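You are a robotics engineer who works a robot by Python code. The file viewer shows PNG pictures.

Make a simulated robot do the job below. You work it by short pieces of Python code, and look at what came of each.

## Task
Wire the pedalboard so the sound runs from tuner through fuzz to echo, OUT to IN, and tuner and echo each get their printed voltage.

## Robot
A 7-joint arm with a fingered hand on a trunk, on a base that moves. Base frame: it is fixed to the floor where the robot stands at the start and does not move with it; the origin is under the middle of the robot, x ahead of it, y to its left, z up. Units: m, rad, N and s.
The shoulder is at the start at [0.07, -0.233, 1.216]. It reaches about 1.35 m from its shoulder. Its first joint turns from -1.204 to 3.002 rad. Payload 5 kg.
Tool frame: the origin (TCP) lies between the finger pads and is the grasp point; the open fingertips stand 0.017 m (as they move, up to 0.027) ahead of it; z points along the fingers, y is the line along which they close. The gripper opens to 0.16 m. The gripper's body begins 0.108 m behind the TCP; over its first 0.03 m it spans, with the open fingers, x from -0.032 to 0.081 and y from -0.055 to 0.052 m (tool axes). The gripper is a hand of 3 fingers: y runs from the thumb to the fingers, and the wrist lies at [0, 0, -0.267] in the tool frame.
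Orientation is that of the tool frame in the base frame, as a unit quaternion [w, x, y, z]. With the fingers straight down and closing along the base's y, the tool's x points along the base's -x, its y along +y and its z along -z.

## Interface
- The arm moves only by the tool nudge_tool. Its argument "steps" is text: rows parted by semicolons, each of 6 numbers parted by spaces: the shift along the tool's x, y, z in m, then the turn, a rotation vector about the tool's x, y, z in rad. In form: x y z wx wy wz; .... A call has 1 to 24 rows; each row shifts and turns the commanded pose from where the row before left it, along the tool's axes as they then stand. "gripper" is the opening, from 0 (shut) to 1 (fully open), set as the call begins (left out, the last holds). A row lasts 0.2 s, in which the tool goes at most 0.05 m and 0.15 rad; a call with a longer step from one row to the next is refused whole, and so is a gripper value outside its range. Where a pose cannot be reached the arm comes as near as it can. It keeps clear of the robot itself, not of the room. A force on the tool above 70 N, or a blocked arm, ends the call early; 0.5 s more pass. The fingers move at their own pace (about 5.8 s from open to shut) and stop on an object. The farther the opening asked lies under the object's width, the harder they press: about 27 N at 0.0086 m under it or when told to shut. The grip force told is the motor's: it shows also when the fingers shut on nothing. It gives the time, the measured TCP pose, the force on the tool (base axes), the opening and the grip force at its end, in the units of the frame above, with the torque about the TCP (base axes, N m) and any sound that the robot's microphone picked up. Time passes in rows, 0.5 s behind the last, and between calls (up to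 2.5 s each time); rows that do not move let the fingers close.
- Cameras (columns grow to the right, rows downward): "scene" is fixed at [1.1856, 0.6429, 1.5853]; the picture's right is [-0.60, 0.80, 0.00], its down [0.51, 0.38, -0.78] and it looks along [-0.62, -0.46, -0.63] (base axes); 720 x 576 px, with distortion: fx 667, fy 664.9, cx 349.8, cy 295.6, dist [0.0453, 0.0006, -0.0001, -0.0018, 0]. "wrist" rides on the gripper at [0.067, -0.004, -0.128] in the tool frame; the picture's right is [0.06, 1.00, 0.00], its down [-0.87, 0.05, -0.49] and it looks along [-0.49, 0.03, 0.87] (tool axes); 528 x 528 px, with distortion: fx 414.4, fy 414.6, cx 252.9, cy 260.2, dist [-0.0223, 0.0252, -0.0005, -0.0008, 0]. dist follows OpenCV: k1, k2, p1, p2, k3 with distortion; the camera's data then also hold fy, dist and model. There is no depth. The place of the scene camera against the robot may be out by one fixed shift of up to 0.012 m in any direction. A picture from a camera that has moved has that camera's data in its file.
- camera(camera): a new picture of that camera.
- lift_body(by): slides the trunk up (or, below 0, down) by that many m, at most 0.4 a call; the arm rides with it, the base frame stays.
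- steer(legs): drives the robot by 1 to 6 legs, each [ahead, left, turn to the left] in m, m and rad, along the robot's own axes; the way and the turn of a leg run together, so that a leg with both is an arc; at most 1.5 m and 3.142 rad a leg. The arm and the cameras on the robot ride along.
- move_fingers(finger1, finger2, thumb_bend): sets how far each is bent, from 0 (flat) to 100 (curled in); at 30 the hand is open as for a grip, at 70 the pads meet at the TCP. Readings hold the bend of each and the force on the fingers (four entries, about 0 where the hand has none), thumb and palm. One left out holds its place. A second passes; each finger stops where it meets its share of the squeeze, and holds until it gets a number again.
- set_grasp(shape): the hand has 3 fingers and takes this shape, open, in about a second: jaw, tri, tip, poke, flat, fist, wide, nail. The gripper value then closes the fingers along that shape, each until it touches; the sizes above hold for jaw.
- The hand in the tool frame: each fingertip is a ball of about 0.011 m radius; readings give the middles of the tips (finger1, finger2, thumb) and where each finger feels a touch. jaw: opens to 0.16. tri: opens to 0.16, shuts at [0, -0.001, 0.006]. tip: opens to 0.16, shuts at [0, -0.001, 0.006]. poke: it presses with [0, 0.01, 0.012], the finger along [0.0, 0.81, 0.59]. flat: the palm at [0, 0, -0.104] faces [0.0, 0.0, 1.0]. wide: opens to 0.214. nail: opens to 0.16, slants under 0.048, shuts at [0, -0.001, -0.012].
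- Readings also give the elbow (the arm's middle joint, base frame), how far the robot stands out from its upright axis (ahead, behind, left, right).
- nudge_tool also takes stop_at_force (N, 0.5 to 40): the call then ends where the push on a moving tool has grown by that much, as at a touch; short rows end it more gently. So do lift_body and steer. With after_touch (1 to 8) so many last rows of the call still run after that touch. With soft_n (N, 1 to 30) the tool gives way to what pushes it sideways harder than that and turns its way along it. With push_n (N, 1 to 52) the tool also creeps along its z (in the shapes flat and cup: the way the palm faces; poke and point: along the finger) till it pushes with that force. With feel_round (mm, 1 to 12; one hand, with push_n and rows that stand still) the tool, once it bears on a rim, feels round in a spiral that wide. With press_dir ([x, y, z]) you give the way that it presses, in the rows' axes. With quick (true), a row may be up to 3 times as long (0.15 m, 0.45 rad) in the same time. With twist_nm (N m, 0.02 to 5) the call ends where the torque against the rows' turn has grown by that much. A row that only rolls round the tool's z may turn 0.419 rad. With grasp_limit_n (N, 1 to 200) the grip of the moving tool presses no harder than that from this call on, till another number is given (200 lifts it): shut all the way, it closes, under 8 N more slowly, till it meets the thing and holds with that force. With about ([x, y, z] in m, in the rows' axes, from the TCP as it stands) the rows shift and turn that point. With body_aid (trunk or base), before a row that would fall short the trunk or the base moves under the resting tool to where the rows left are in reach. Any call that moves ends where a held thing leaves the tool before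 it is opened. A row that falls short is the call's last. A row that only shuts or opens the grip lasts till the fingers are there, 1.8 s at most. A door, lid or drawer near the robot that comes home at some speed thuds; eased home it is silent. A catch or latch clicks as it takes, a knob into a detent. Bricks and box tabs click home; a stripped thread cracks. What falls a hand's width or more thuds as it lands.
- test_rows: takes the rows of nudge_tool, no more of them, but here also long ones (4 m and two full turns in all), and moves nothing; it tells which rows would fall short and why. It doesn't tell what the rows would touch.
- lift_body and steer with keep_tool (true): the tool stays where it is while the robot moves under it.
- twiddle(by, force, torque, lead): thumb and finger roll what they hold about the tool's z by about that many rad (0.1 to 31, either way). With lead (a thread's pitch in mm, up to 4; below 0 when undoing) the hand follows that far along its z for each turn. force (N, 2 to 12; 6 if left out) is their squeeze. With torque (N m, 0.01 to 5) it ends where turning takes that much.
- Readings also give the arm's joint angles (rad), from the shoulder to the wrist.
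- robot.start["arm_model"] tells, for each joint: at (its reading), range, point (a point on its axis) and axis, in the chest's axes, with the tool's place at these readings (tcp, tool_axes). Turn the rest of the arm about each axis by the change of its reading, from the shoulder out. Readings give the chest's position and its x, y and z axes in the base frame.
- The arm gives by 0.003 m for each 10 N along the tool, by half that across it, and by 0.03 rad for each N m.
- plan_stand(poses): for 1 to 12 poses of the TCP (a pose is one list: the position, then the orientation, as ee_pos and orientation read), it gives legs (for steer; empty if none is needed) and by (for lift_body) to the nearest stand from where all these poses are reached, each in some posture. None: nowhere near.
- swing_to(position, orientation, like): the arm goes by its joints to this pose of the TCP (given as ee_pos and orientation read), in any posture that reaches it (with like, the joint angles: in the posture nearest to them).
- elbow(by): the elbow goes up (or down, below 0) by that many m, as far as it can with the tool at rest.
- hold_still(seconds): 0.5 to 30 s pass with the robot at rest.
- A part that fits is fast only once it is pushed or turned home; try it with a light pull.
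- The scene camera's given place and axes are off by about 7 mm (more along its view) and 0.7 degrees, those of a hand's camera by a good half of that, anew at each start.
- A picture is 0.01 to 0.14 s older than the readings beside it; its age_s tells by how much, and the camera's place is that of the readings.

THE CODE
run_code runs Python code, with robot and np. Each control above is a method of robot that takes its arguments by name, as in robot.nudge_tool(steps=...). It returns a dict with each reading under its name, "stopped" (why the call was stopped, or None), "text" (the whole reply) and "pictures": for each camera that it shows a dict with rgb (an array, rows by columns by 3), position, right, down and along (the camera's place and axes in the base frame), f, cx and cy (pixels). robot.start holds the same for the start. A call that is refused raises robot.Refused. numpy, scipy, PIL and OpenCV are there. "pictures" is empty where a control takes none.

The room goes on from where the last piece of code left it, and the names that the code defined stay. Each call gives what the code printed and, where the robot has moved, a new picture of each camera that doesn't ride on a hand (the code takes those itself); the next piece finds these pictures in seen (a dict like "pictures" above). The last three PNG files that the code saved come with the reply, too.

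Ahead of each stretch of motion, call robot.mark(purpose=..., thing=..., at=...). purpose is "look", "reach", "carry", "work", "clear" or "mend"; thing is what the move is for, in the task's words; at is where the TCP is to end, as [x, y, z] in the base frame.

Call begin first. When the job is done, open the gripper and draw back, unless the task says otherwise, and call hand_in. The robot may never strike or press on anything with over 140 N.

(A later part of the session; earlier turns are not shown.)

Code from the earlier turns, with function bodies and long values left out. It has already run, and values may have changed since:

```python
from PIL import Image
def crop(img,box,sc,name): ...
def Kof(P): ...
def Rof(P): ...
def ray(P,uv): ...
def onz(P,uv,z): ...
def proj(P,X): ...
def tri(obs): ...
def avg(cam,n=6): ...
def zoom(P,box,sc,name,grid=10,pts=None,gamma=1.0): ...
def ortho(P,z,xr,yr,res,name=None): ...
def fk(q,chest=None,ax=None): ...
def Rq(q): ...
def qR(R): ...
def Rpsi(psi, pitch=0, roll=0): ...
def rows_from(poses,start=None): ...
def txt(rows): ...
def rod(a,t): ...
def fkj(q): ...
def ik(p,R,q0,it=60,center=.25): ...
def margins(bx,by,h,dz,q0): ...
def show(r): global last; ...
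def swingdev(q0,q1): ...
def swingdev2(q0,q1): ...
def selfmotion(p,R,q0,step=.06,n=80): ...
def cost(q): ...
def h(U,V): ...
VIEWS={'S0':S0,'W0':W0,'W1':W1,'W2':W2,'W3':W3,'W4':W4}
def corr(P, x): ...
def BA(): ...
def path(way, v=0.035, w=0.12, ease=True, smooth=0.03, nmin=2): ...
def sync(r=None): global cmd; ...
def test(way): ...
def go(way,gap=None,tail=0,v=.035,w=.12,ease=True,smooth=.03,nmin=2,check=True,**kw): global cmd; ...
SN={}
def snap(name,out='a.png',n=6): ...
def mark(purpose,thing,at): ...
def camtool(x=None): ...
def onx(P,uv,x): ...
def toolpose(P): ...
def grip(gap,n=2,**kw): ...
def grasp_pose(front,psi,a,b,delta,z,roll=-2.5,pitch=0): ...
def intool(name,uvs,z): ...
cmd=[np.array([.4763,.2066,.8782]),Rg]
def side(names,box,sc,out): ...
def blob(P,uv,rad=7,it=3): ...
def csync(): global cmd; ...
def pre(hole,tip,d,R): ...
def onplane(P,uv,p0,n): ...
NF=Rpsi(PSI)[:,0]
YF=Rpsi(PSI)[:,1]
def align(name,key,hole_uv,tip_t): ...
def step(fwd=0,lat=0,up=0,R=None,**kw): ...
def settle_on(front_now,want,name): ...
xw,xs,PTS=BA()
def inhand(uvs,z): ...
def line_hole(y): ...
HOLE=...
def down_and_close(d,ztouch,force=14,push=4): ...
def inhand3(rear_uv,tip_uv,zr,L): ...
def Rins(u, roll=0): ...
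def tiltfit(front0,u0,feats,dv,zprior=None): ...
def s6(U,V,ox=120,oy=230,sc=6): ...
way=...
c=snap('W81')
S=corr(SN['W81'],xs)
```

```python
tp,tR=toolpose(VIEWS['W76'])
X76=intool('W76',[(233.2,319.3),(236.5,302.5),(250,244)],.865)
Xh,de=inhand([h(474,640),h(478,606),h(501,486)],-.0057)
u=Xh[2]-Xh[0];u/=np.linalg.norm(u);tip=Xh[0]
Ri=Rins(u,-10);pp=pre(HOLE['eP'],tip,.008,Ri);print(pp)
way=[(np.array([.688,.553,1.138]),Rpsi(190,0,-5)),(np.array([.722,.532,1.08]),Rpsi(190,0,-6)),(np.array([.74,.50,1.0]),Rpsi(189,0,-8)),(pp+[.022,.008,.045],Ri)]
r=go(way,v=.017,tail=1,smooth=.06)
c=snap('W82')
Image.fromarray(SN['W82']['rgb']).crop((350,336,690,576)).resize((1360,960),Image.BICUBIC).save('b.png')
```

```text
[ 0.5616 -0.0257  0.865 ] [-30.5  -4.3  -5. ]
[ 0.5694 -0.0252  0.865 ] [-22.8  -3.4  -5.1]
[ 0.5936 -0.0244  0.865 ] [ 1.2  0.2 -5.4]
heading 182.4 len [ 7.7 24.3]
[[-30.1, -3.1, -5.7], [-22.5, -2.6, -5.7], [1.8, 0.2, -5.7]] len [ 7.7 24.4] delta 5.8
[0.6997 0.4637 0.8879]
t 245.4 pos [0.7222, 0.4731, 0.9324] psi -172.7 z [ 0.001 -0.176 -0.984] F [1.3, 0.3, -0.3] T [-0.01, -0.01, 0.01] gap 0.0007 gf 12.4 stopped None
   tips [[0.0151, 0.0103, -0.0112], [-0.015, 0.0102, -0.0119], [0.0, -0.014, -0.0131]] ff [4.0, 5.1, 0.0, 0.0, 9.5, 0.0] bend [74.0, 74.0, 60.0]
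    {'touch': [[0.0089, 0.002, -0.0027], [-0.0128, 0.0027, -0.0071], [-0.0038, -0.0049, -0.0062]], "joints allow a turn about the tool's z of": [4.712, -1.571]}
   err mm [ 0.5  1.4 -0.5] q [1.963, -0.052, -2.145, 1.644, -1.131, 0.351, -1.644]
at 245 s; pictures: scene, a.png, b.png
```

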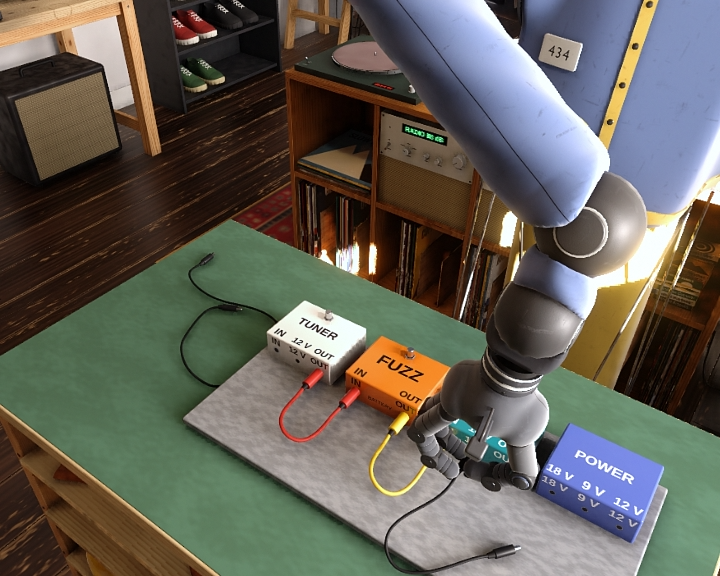

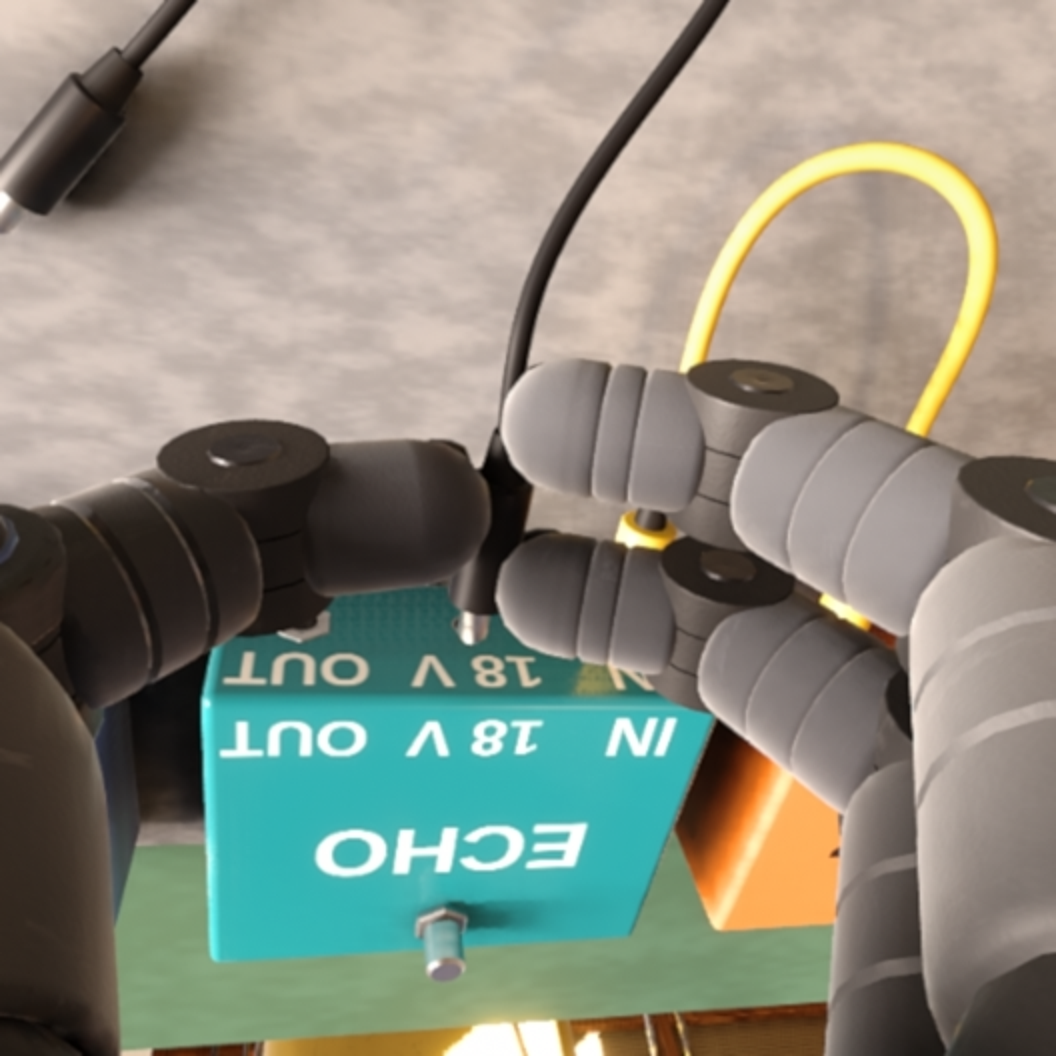

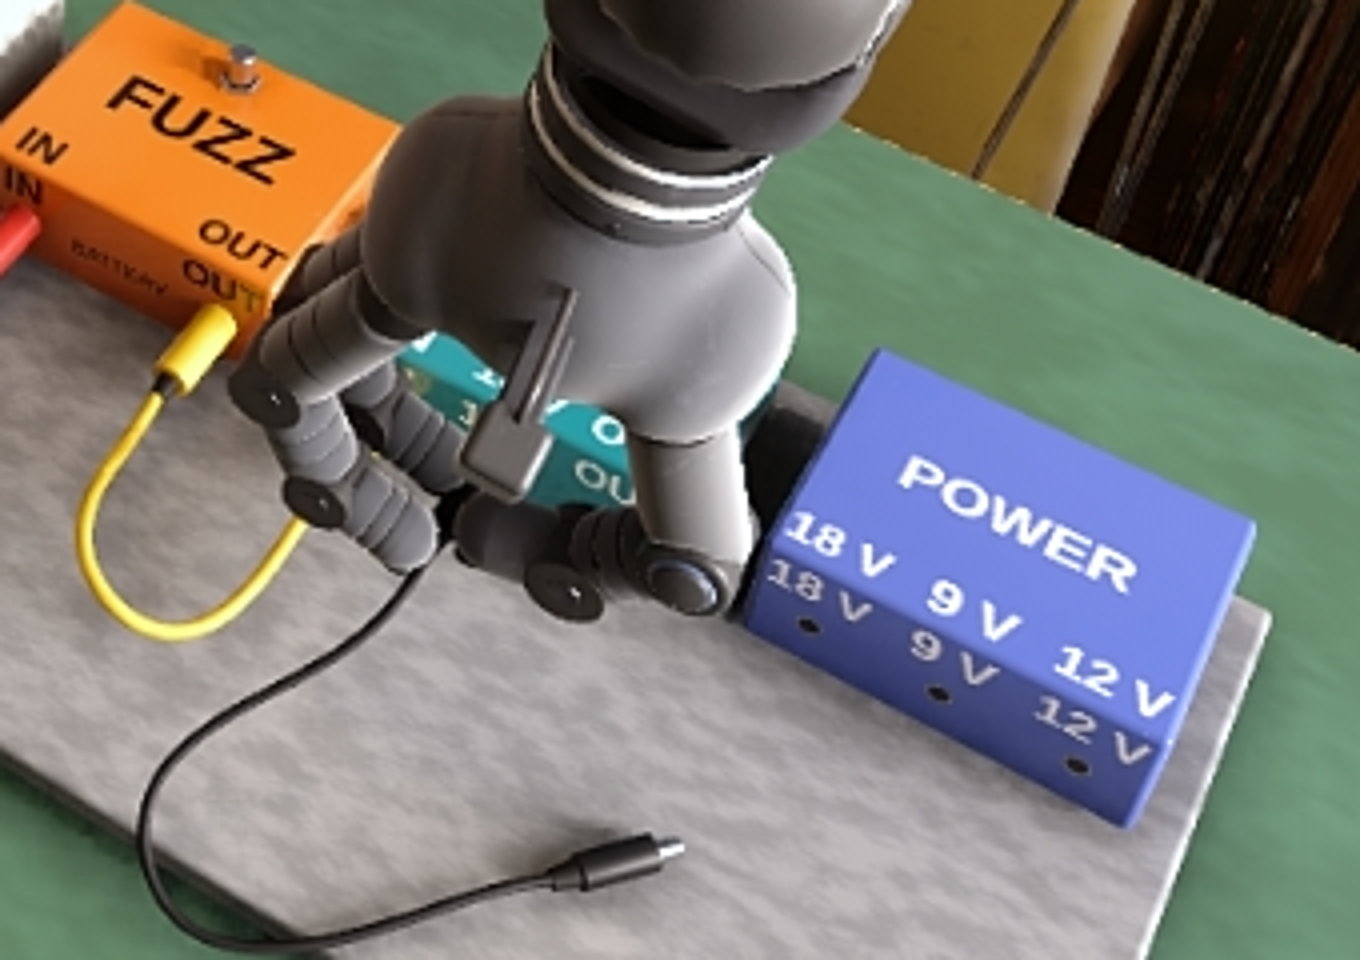

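```python
Xh,de=inhand([h(473,640),h(477,606),h(501,486)],-.0052)
u=Xh[2]-Xh[0];u/=np.linalg.norm(u);tip=Xh[0]
Ri=Rins(u,-15);pp=pre(HOLE['eP'],tip,.009,Ri);print(pp)
r=go([(pp+[.006,.001,.012],Ri),(pp+[0,-.001,.002],Ri)],v=.009,tail=1)
c=snap('W83')
zoom(VIEWS['W83'],(200,200,290,360),7,'b.png',10,gamma=0.5)
side(['W76','W77','W83'],(210,200,280,340),6,'c.png')
```

```text
[[-30.5, -3.3, -5.2], [-22.8, -2.8, -5.2], [1.5, 0.2, -5.2]] len [ 7.7 24.5] delta 6.2
[0.7011 0.4634 0.8885]
t 247.4 pos [0.7021, 0.4623, 0.8897] psi -172.5 z [ 0.007 -0.256 -0.967] F [0.3, -0.1, 0.1] T [0.02, -0.02, -0.01] gap 0.0007 gf 12.5 stopped None
   tips [[0.0151, 0.0103, -0.0112], [-0.015, 0.0102, -0.0119], [0.0, -0.014, -0.0131]] ff [4.0, 5.3, 0.0, 0.1, 9.4, 0.1] bend [74.0, 74.0, 60.0]
    {'touch': [[0.0093, 0.0021, -0.0035], [-0.013, 0.0035, -0.0071], [-0.0026, -0.0054, -0.0049]], "joints allow a turn about the tool's z of": [4.712, -1.571]}
   err mm [ 1.  -0.1 -0.8] q [1.922, -0.106, -2.185, 1.648, -1.161, 0.318, -1.609]
at 247 s; pictures: scene, a.png, b.png, c.png
```

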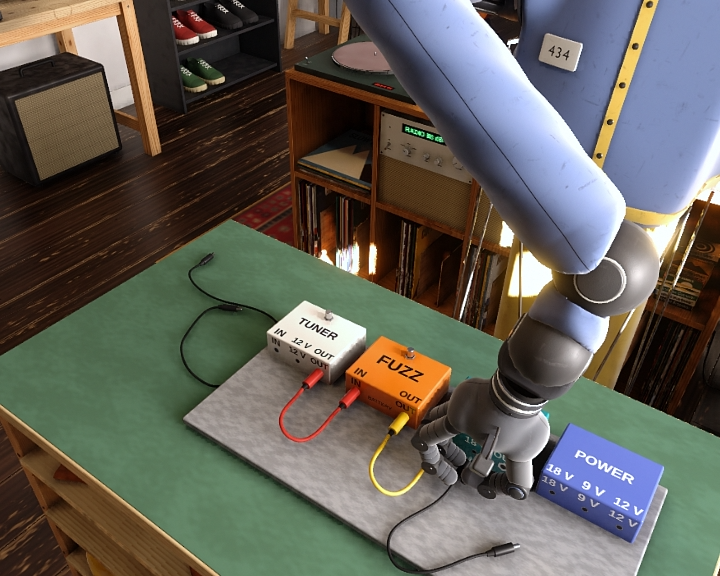

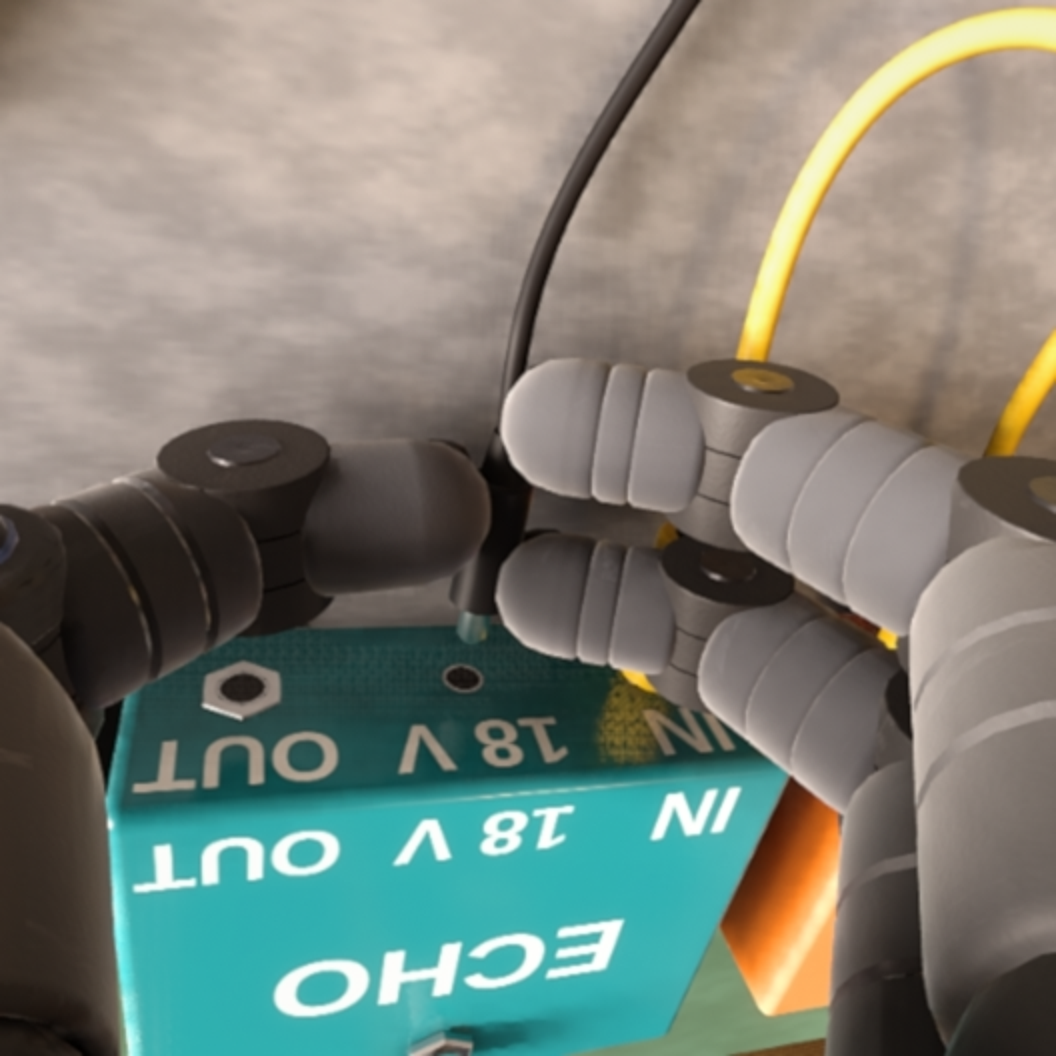

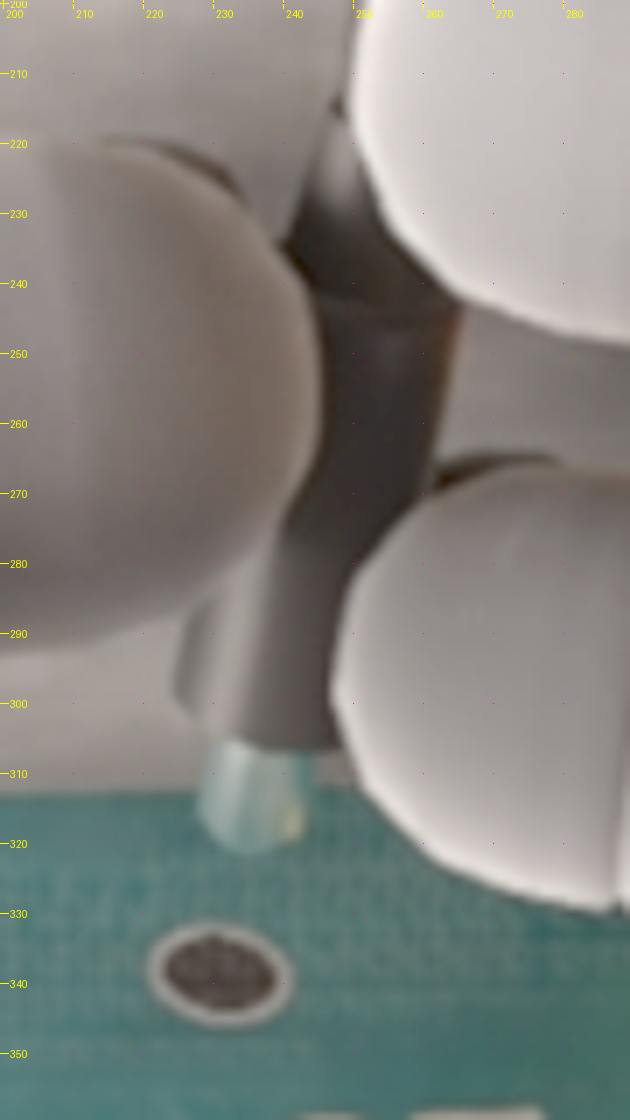

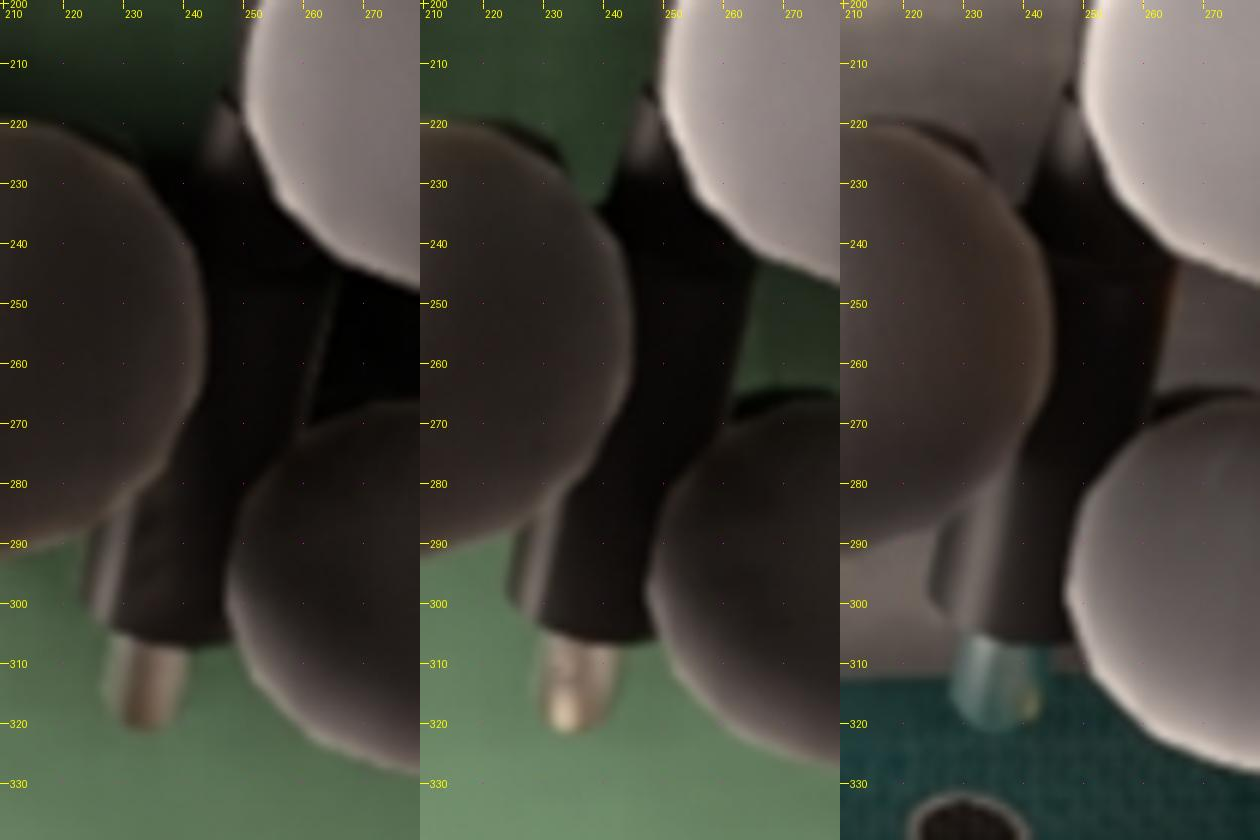

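```python
Xh,de=inhand([(235.3,319.8),(238.3,302),(251.3,242.5)],-.0052);tip=Xh[0]
al=align('W83','eP',(230.9,338.6),tip)
print(onplane(c,h(242,688),HOLE['eP'],NF))
```

```text
[[-30.6, -3.6, -5.2], [-22.5, -2.8, -5.2], [1.6, 0.5, -5.2]] len [ 8.1 24.4] delta 7.3
hole [0.6614 0.4631 0.8947] tip [0.671  0.4632 0.8953] dist 9.6 lateral(tool y) -0.14 up -0.68 tcp-cmd [ 0.7  0.1 -0.1]
[0.6603 0.503  0.8949]
at 247 s; pictures: none, as the robot has not moved
```

```python
mark('work','short power lead plug into echo 18 V',cmd[0]-NF*.018)
p1=cmd[0]-NF*.005+YF*(-.0001)+[0,0,-.0007]
r=go([(p1,cmd[1]),(p1-NF*.009,cmd[1])],v=.002,ease=False,check=False,smooth=0,stop_at_force=3)
c=snap('W84')
zoom(VIEWS['W84'],(200,200,290,360),7,'b.png',10,gamma=0.5)
```

```text
t 249.9 pos [0.6882, 0.4626, 0.8891] psi -172.5 z [ 0.005 -0.254 -0.967] F [-1.4, 0.0, -0.6] T [0.01, -0.01, 0.04] gap 0.0006 gf 12.3 stopped stopped in row 8: the force on the tool changed by as much as was asked; the commanded pose now lies on the row's line, as far along as the tool got
   tips [[0.0153, 0.0091, -0.0115], [-0.015, 0.0102, -0.0119], [0.0, -0.014, -0.0131]] ff [4.4, 6.2, 0.0, 0.0, 10.0, 0.0] bend [75.0, 74.0, 85.0]
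    {'touch': [[0.0102, 0.0017, -0.0041], [-0.0126, 0.0032, -0.0066], [-0.0041, -0.0049, -0.0061]], "joints allow a turn about the tool's z of": [4.712, -1.571], 'stopped in row 8': "the force on the tool changed by as much as was asked; the commanded pose now lies on the row's line, as far along as the tool got"}
at 250 s; pictures: scene, a.png, b.png
```

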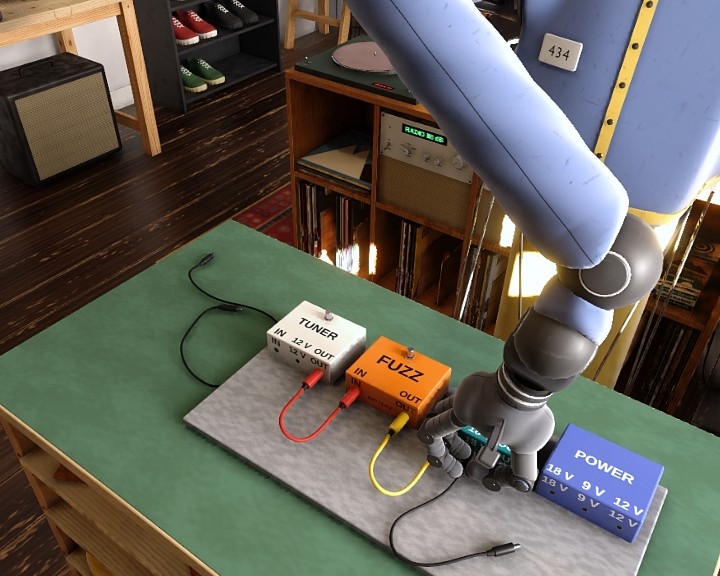

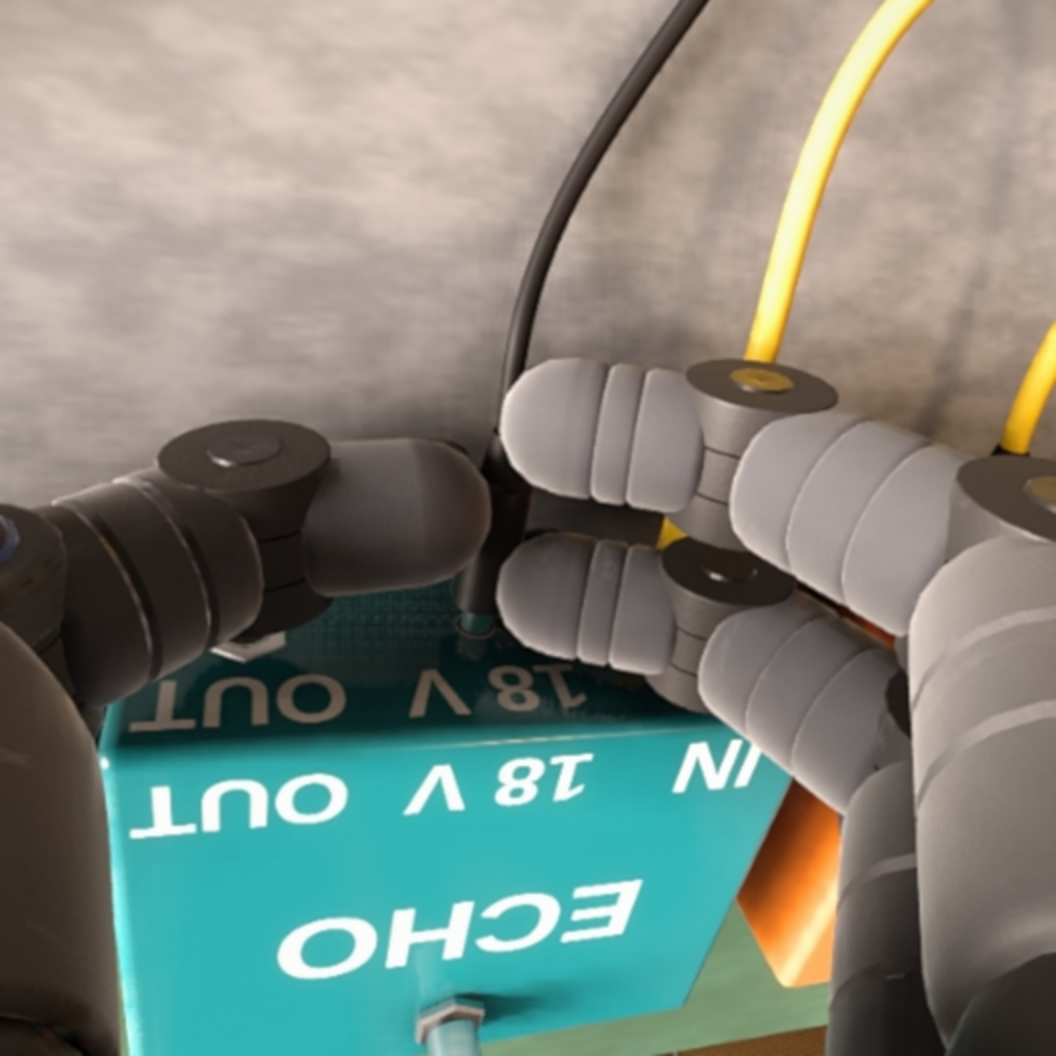

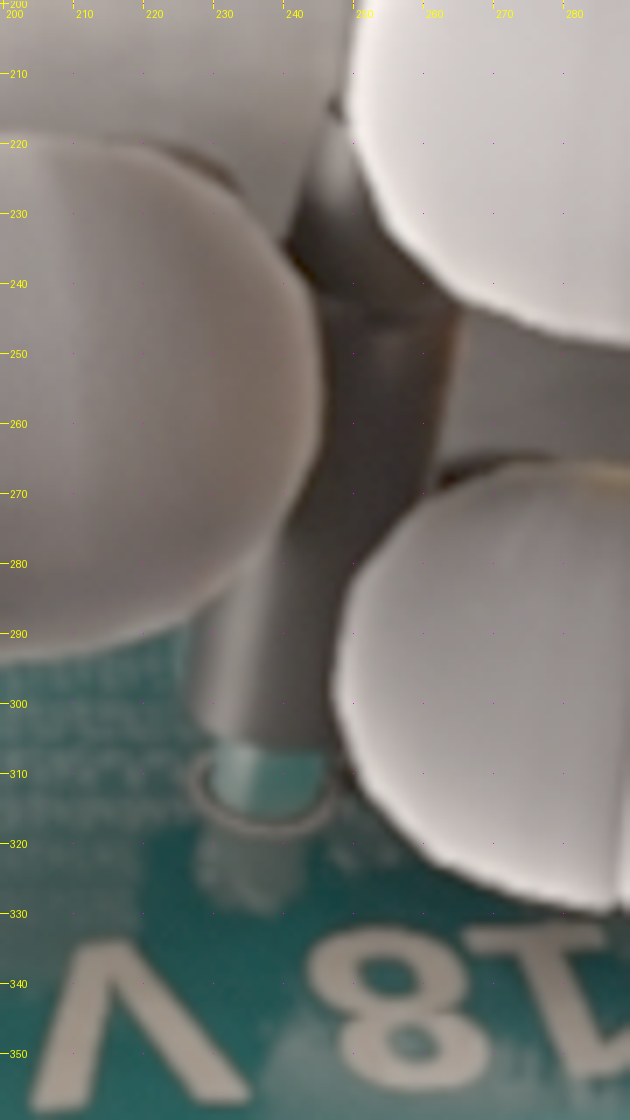

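```python
r=step(.0085,stop_at_force=14,grasp_limit_n=16,tail=1,v=.0015)
c=snap('W85')
zoom(VIEWS['W85'],(200,200,290,360),7,'b.png',10,gamma=0.5)
```

```text
t 251.4 pos [0.6833, 0.4628, 0.8899] psi -172.7 z [ 0.005 -0.256 -0.967] F [9.1, 0.6, -0.6] T [0.0, 0.04, -0.01] gap 0.0 gf 16.4 stopped None
   tips [[0.0153, 0.0091, -0.0115], [-0.0152, 0.0108, -0.0106], [0.0002, -0.014, -0.0137]] ff [7.6, 10.8, 0.0, 0.1, 15.4, 0.0] bend [74.0, 74.0, 61.0]
    {'touch': [[0.0099, 0.0038, -0.0042], [-0.0159, 0.0055, -0.0086], [-0.0032, -0.0048, -0.0058]], "joints allow a turn about the tool's z of": [4.538, -1.571], 'heard': 'snap'}
   err mm [3.6 0.4 0.8] q [1.923, -0.101, -2.169, 1.691, -1.164, 0.3, -1.571]
at 251 s; pictures: scene, a.png, b.png
```

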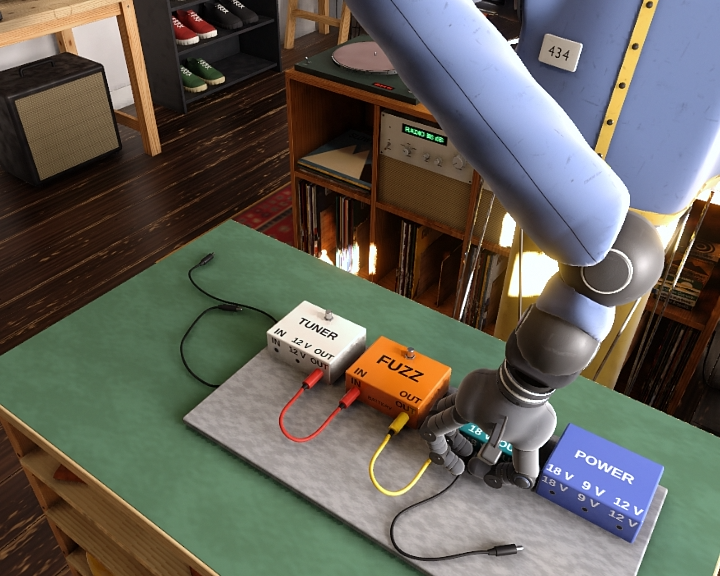

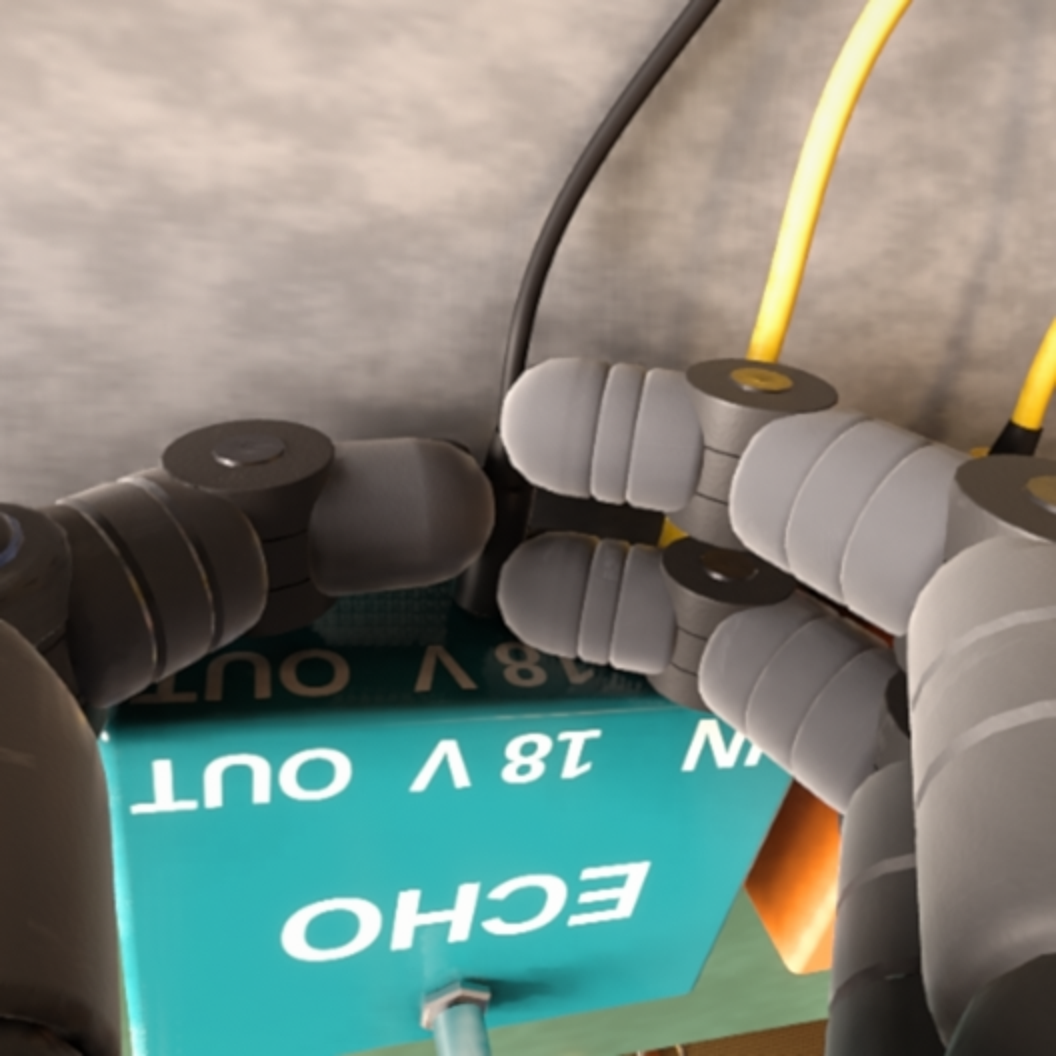

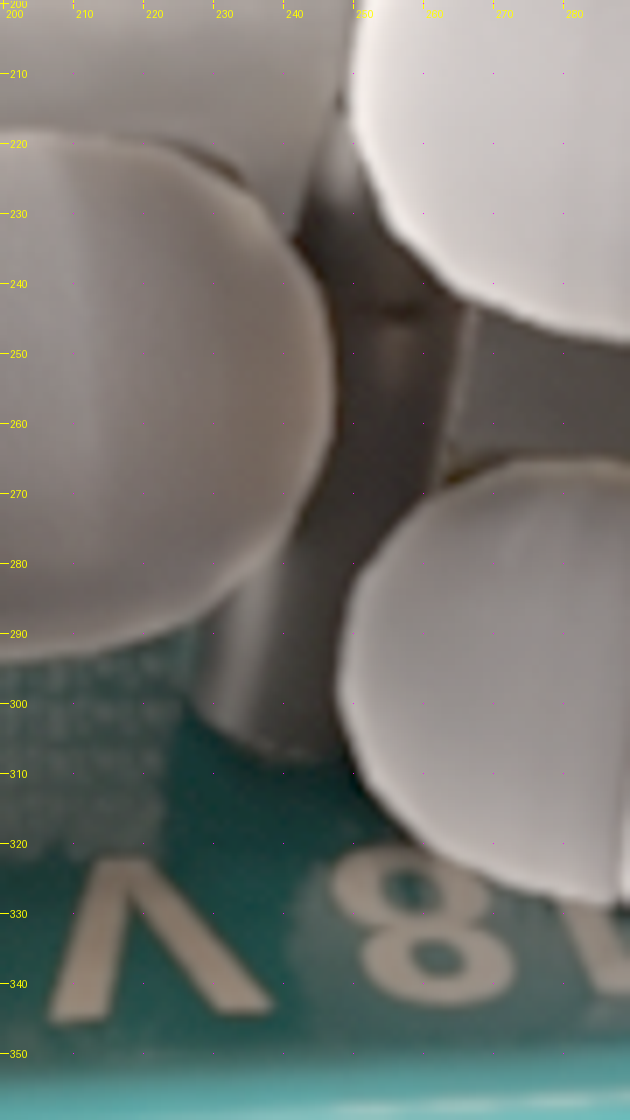

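```python
mark('work','light pull on power plug in echo 18 V',cmd[0]+NF*.0043)
r=step(-.0043,tail=3)
c=snap('W86')
side(['W85','W86'],(200,230,290,360),6,'b.png')
Image.fromarray(SN['W86']['rgb']).crop((380,476,560,576)).resize((1260,700),Image.BICUBIC).save('c.png')
```

```text
t 252.7 pos [0.6834, 0.4631, 0.89] psi -172.5 z [ 0.003 -0.256 -0.967] F [-0.5, -0.7, 0.9] T [0.03, -0.02, 0.01] gap 0.0 gf 16.3 stopped None
   tips [[0.0153, 0.0091, -0.0115], [-0.0152, 0.0108, -0.0106], [0.0002, -0.014, -0.0137]] ff [6.9, 10.1, 0.0, 0.1, 15.1, 0.0] bend [74.0, 74.0, 61.0]
    {'mean force': [-0.28, -0.76, -0.22], 'touch': [[0.0102, 0.0023, -0.0035], [-0.0156, 0.0051, -0.0084], [-0.0033, -0.0054, -0.0054]], "joints allow a turn about the tool's z of": [4.712, -1.571]}
   err mm [-0.6  0.6  0.9] q [1.922, -0.103, -2.171, 1.686, -1.164, 0.302, -1.576]
at 253 s; pictures: scene, a.png, b.png, c.png
```

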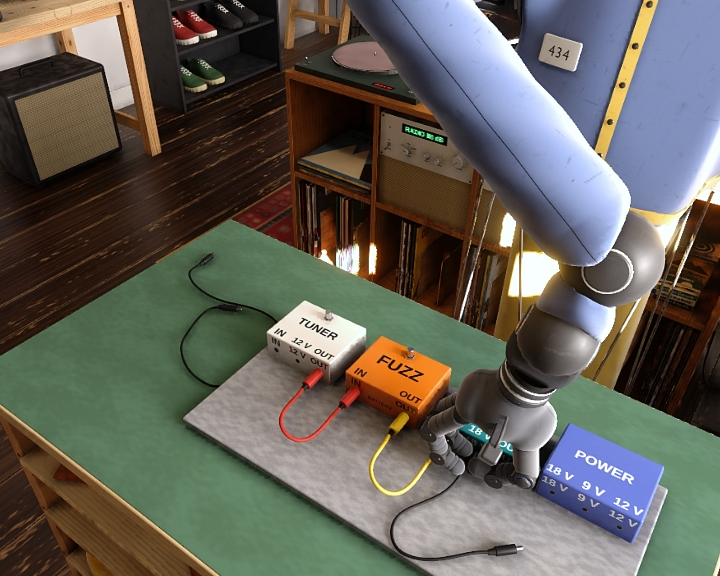

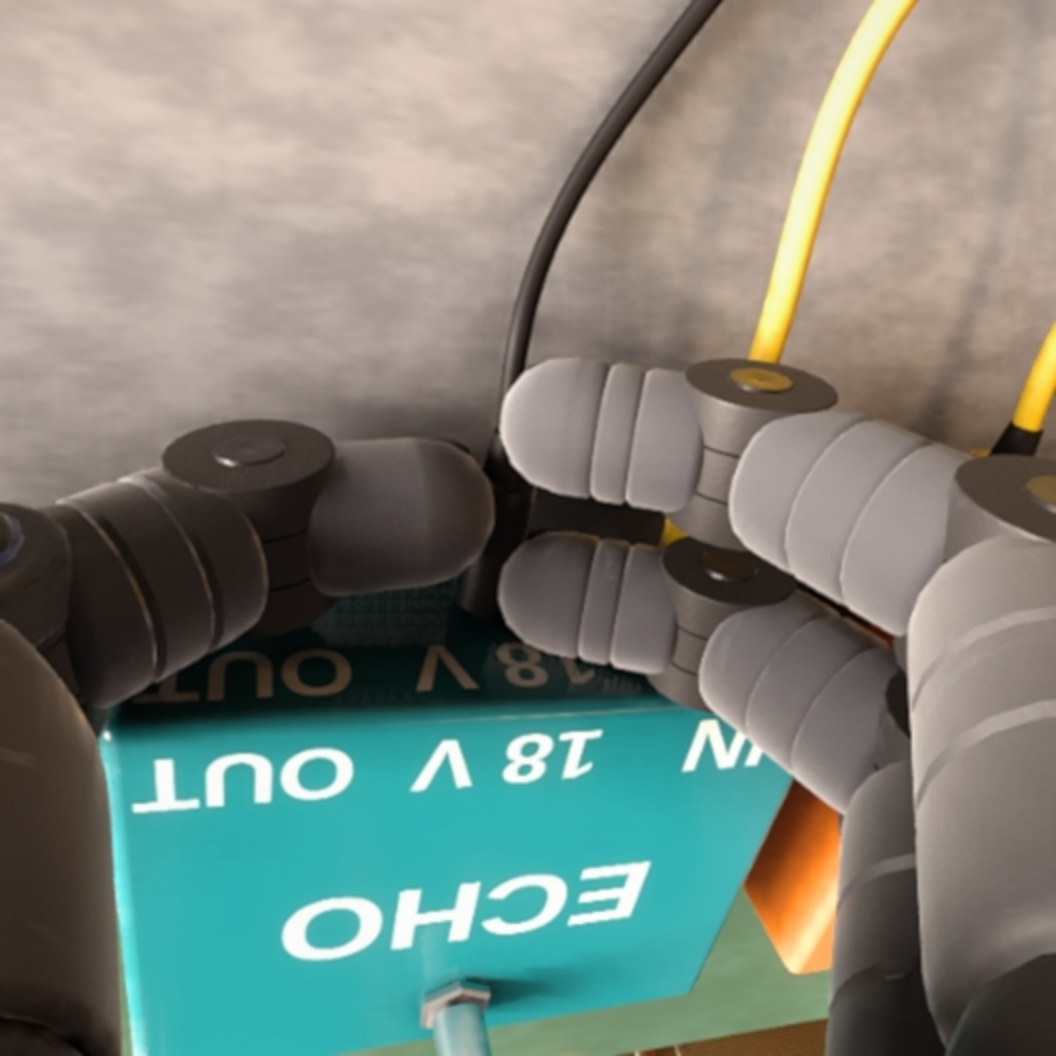

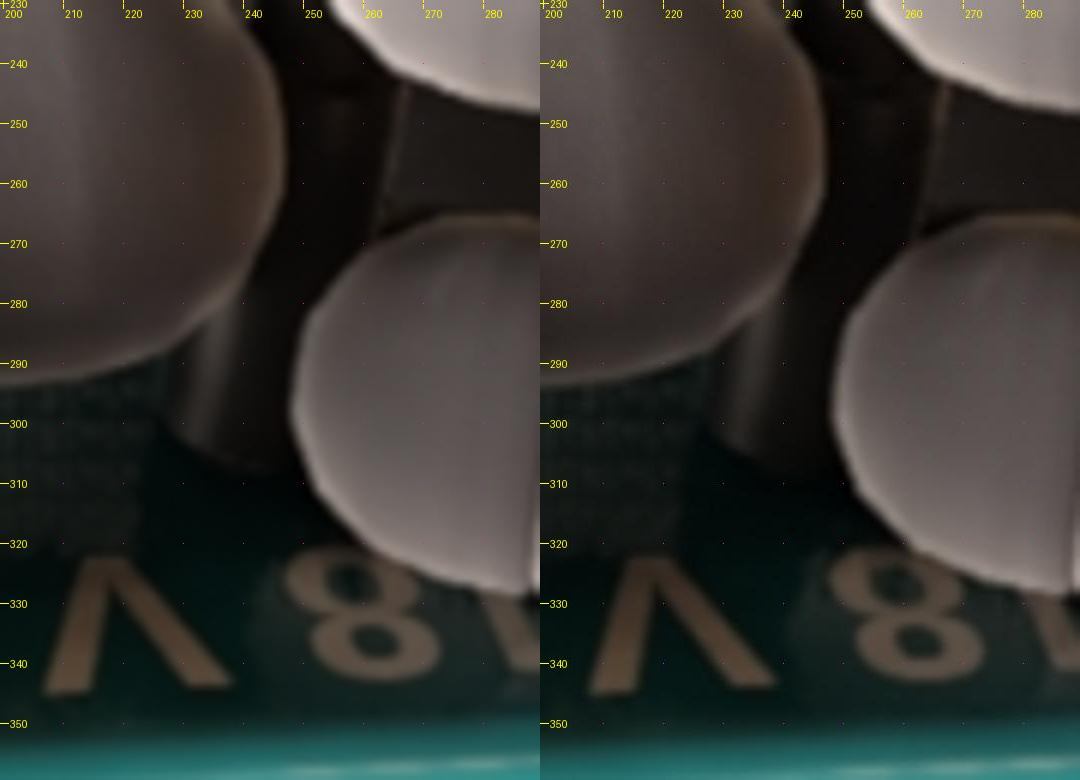

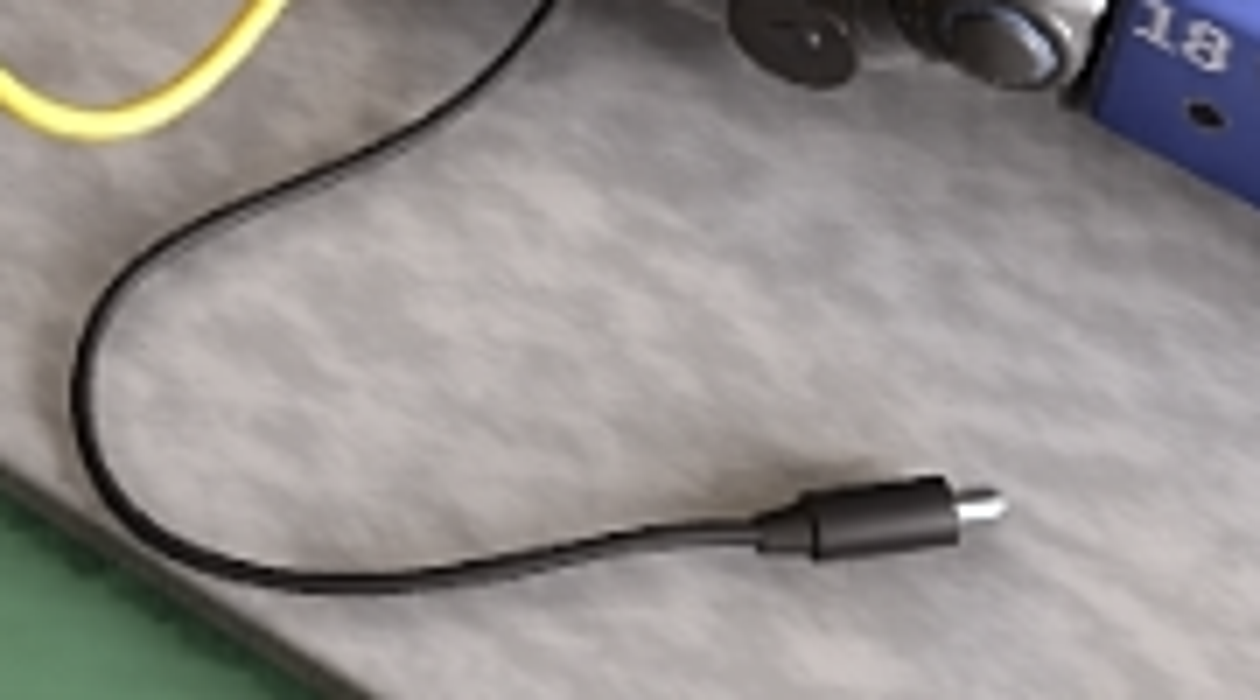

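```python
r=step(-.001,tail=2,nmin=1)
c=snap('W87',out=None)
side(['W85','W87'],(200,230,290,360),6,'b.png')
S=corr(SN['W87'],xs)
X=np.array([onz(S,s6(*p,380,476,7),.8805) for p in [(1004,503),(953,510),(812,527),(757,532)]]);d=X[0]-X[2];hd=np.degrees(np.arctan2(d[1],d[0]))%360
print(X,hd,np.linalg.norm(np.diff(X,axis=0),axis=1)*1e3)
```

```text
t 253.4 pos [0.6837, 0.462, 0.8899] psi -172.5 z [ 0.003 -0.256 -0.967] F [-4.2, -1.1, 0.8] T [0.0, 0.0, 0.05] gap 0.0 gf 15.7 stopped None
   tips [[0.0153, 0.0091, -0.0115], [-0.0152, 0.0108, -0.0106], [0.0002, -0.014, -0.0137]] ff [6.7, 9.7, 0.0, 0.1, 15.3, 0.0] bend [75.0, 74.0, 61.0]
    {'mean force': [-4.65, -0.97, 0.6], 'touch': [[0.0089, 0.0024, -0.004], [-0.0146, 0.0046, -0.007], [-0.002, -0.0052, -0.0063]], "joints allow a turn about the tool's z of": [4.712, -1.571]}
   err mm [-1.3 -0.5  0.8] q [1.922, -0.103, -2.173, 1.684, -1.164, 0.304, -1.58]
[[0.7381 0.5692 0.8805]
 [0.7443 0.5631 0.8805]
 [0.7608 0.546  0.8805]
 [0.767  0.5392 0.8805]] 134.34644182896494 [ 8.6929 23.7949  9.1634]
at 253 s; pictures: scene, b.png
```

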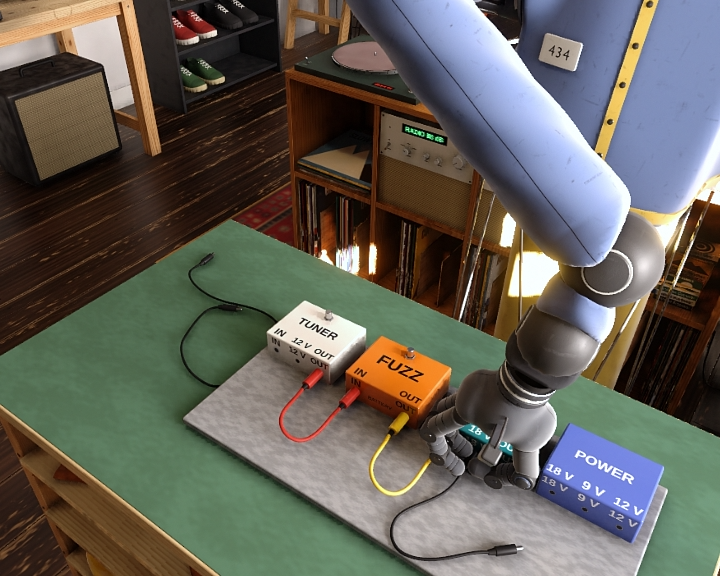

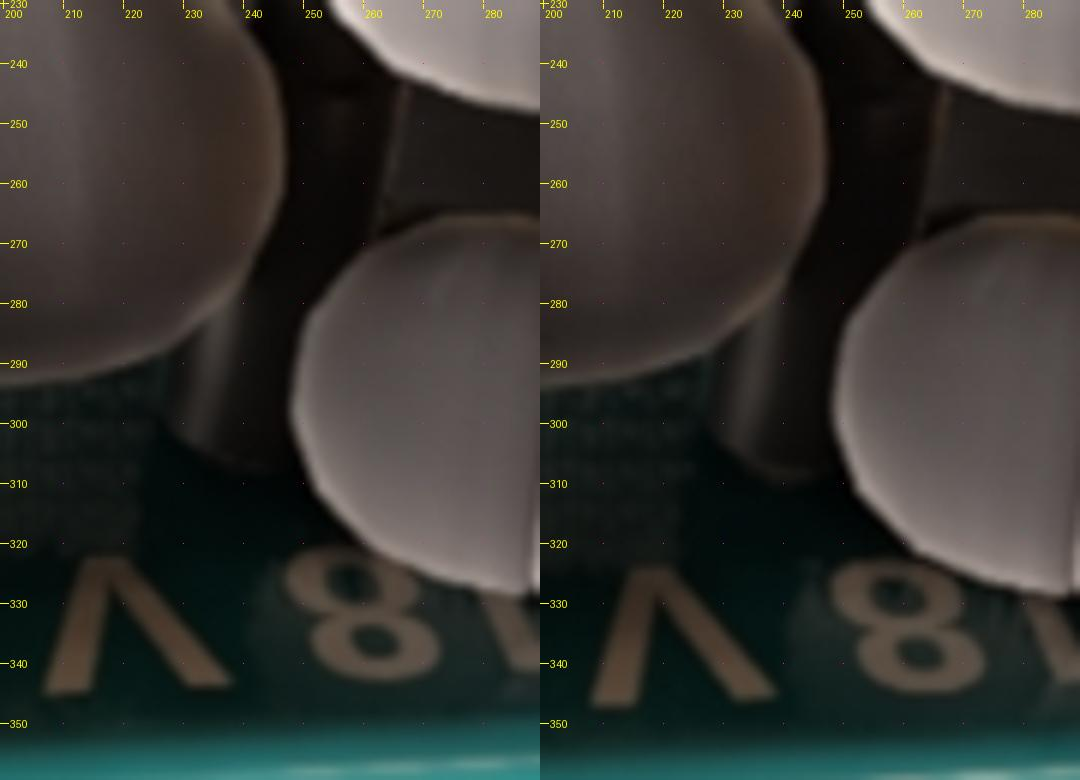

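```python
pg,Rg=grasp_pose(X[1],hd,.023,-.0003,7.5,.874,roll=0)
mark('clear','power plug in echo 18 V',cmd[0]+[.005,.008,.035])
grip(.017,n=1,grasp_limit_n=8)
way=[(cmd[0]-cmd[1][:,2]*.028+[.003,0,0],cmd[1]),(np.array([.715,.49,.935]),Rpsi(175,0,-9)),(pg+[-.003,-.005,.045],Rg),(pg+[0,0,.018],Rg)]
print(test(way))
mark('reach','other plug of the short power lead',pg)
go(way,v=.02,tail=1)
c=snap('W88')
```

```text
t 254.9 pos [0.6834, 0.462, 0.8899] psi -172.5 z [ 0.003 -0.256 -0.967] F [0.1, -0.5, -0.6] T [0.03, 0.0, -0.03] gap 0.0177 gf 0.1 stopped None
   tips [[0.0148, 0.0191, -0.0122], [-0.0147, 0.0197, -0.012], [0.0005, -0.0212, -0.013]] ff [0.0, 0.3, 0.0, 0.0, 0.0, 0.0] bend [71.0, 71.0, 57.0]
    {'mean force': [0.18, -0.04, 0.04], "joints allow a turn about the tool's z of": [4.712, -1.571]}
every row is in reach
t 257.8 pos [0.7614, 0.5474, 0.8917] psi 141.7 z [ 0.001 -0.009 -1.   ] F [0.3, 0.4, 0.2] T [0.03, -0.02, -0.01] gap 0.0173 gf 0.2 stopped None
   tips [[0.0148, 0.0191, -0.0122], [-0.0152, 0.0188, -0.0125], [0.0, -0.0195, -0.0121]] ff [0.1, 0.1, 0.0, 0.0, 0.0, 0.0] bend [71.0, 71.0, 57.0]
    {"joints allow a turn about the tool's z of": [4.014, -2.269]}
   err mm [ 0.9  0.6 -0.3] q [1.785, -0.038, -2.007, 1.473, -1.148, 0.243, -0.958]
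at 258 s; pictures: scene, a.png
```

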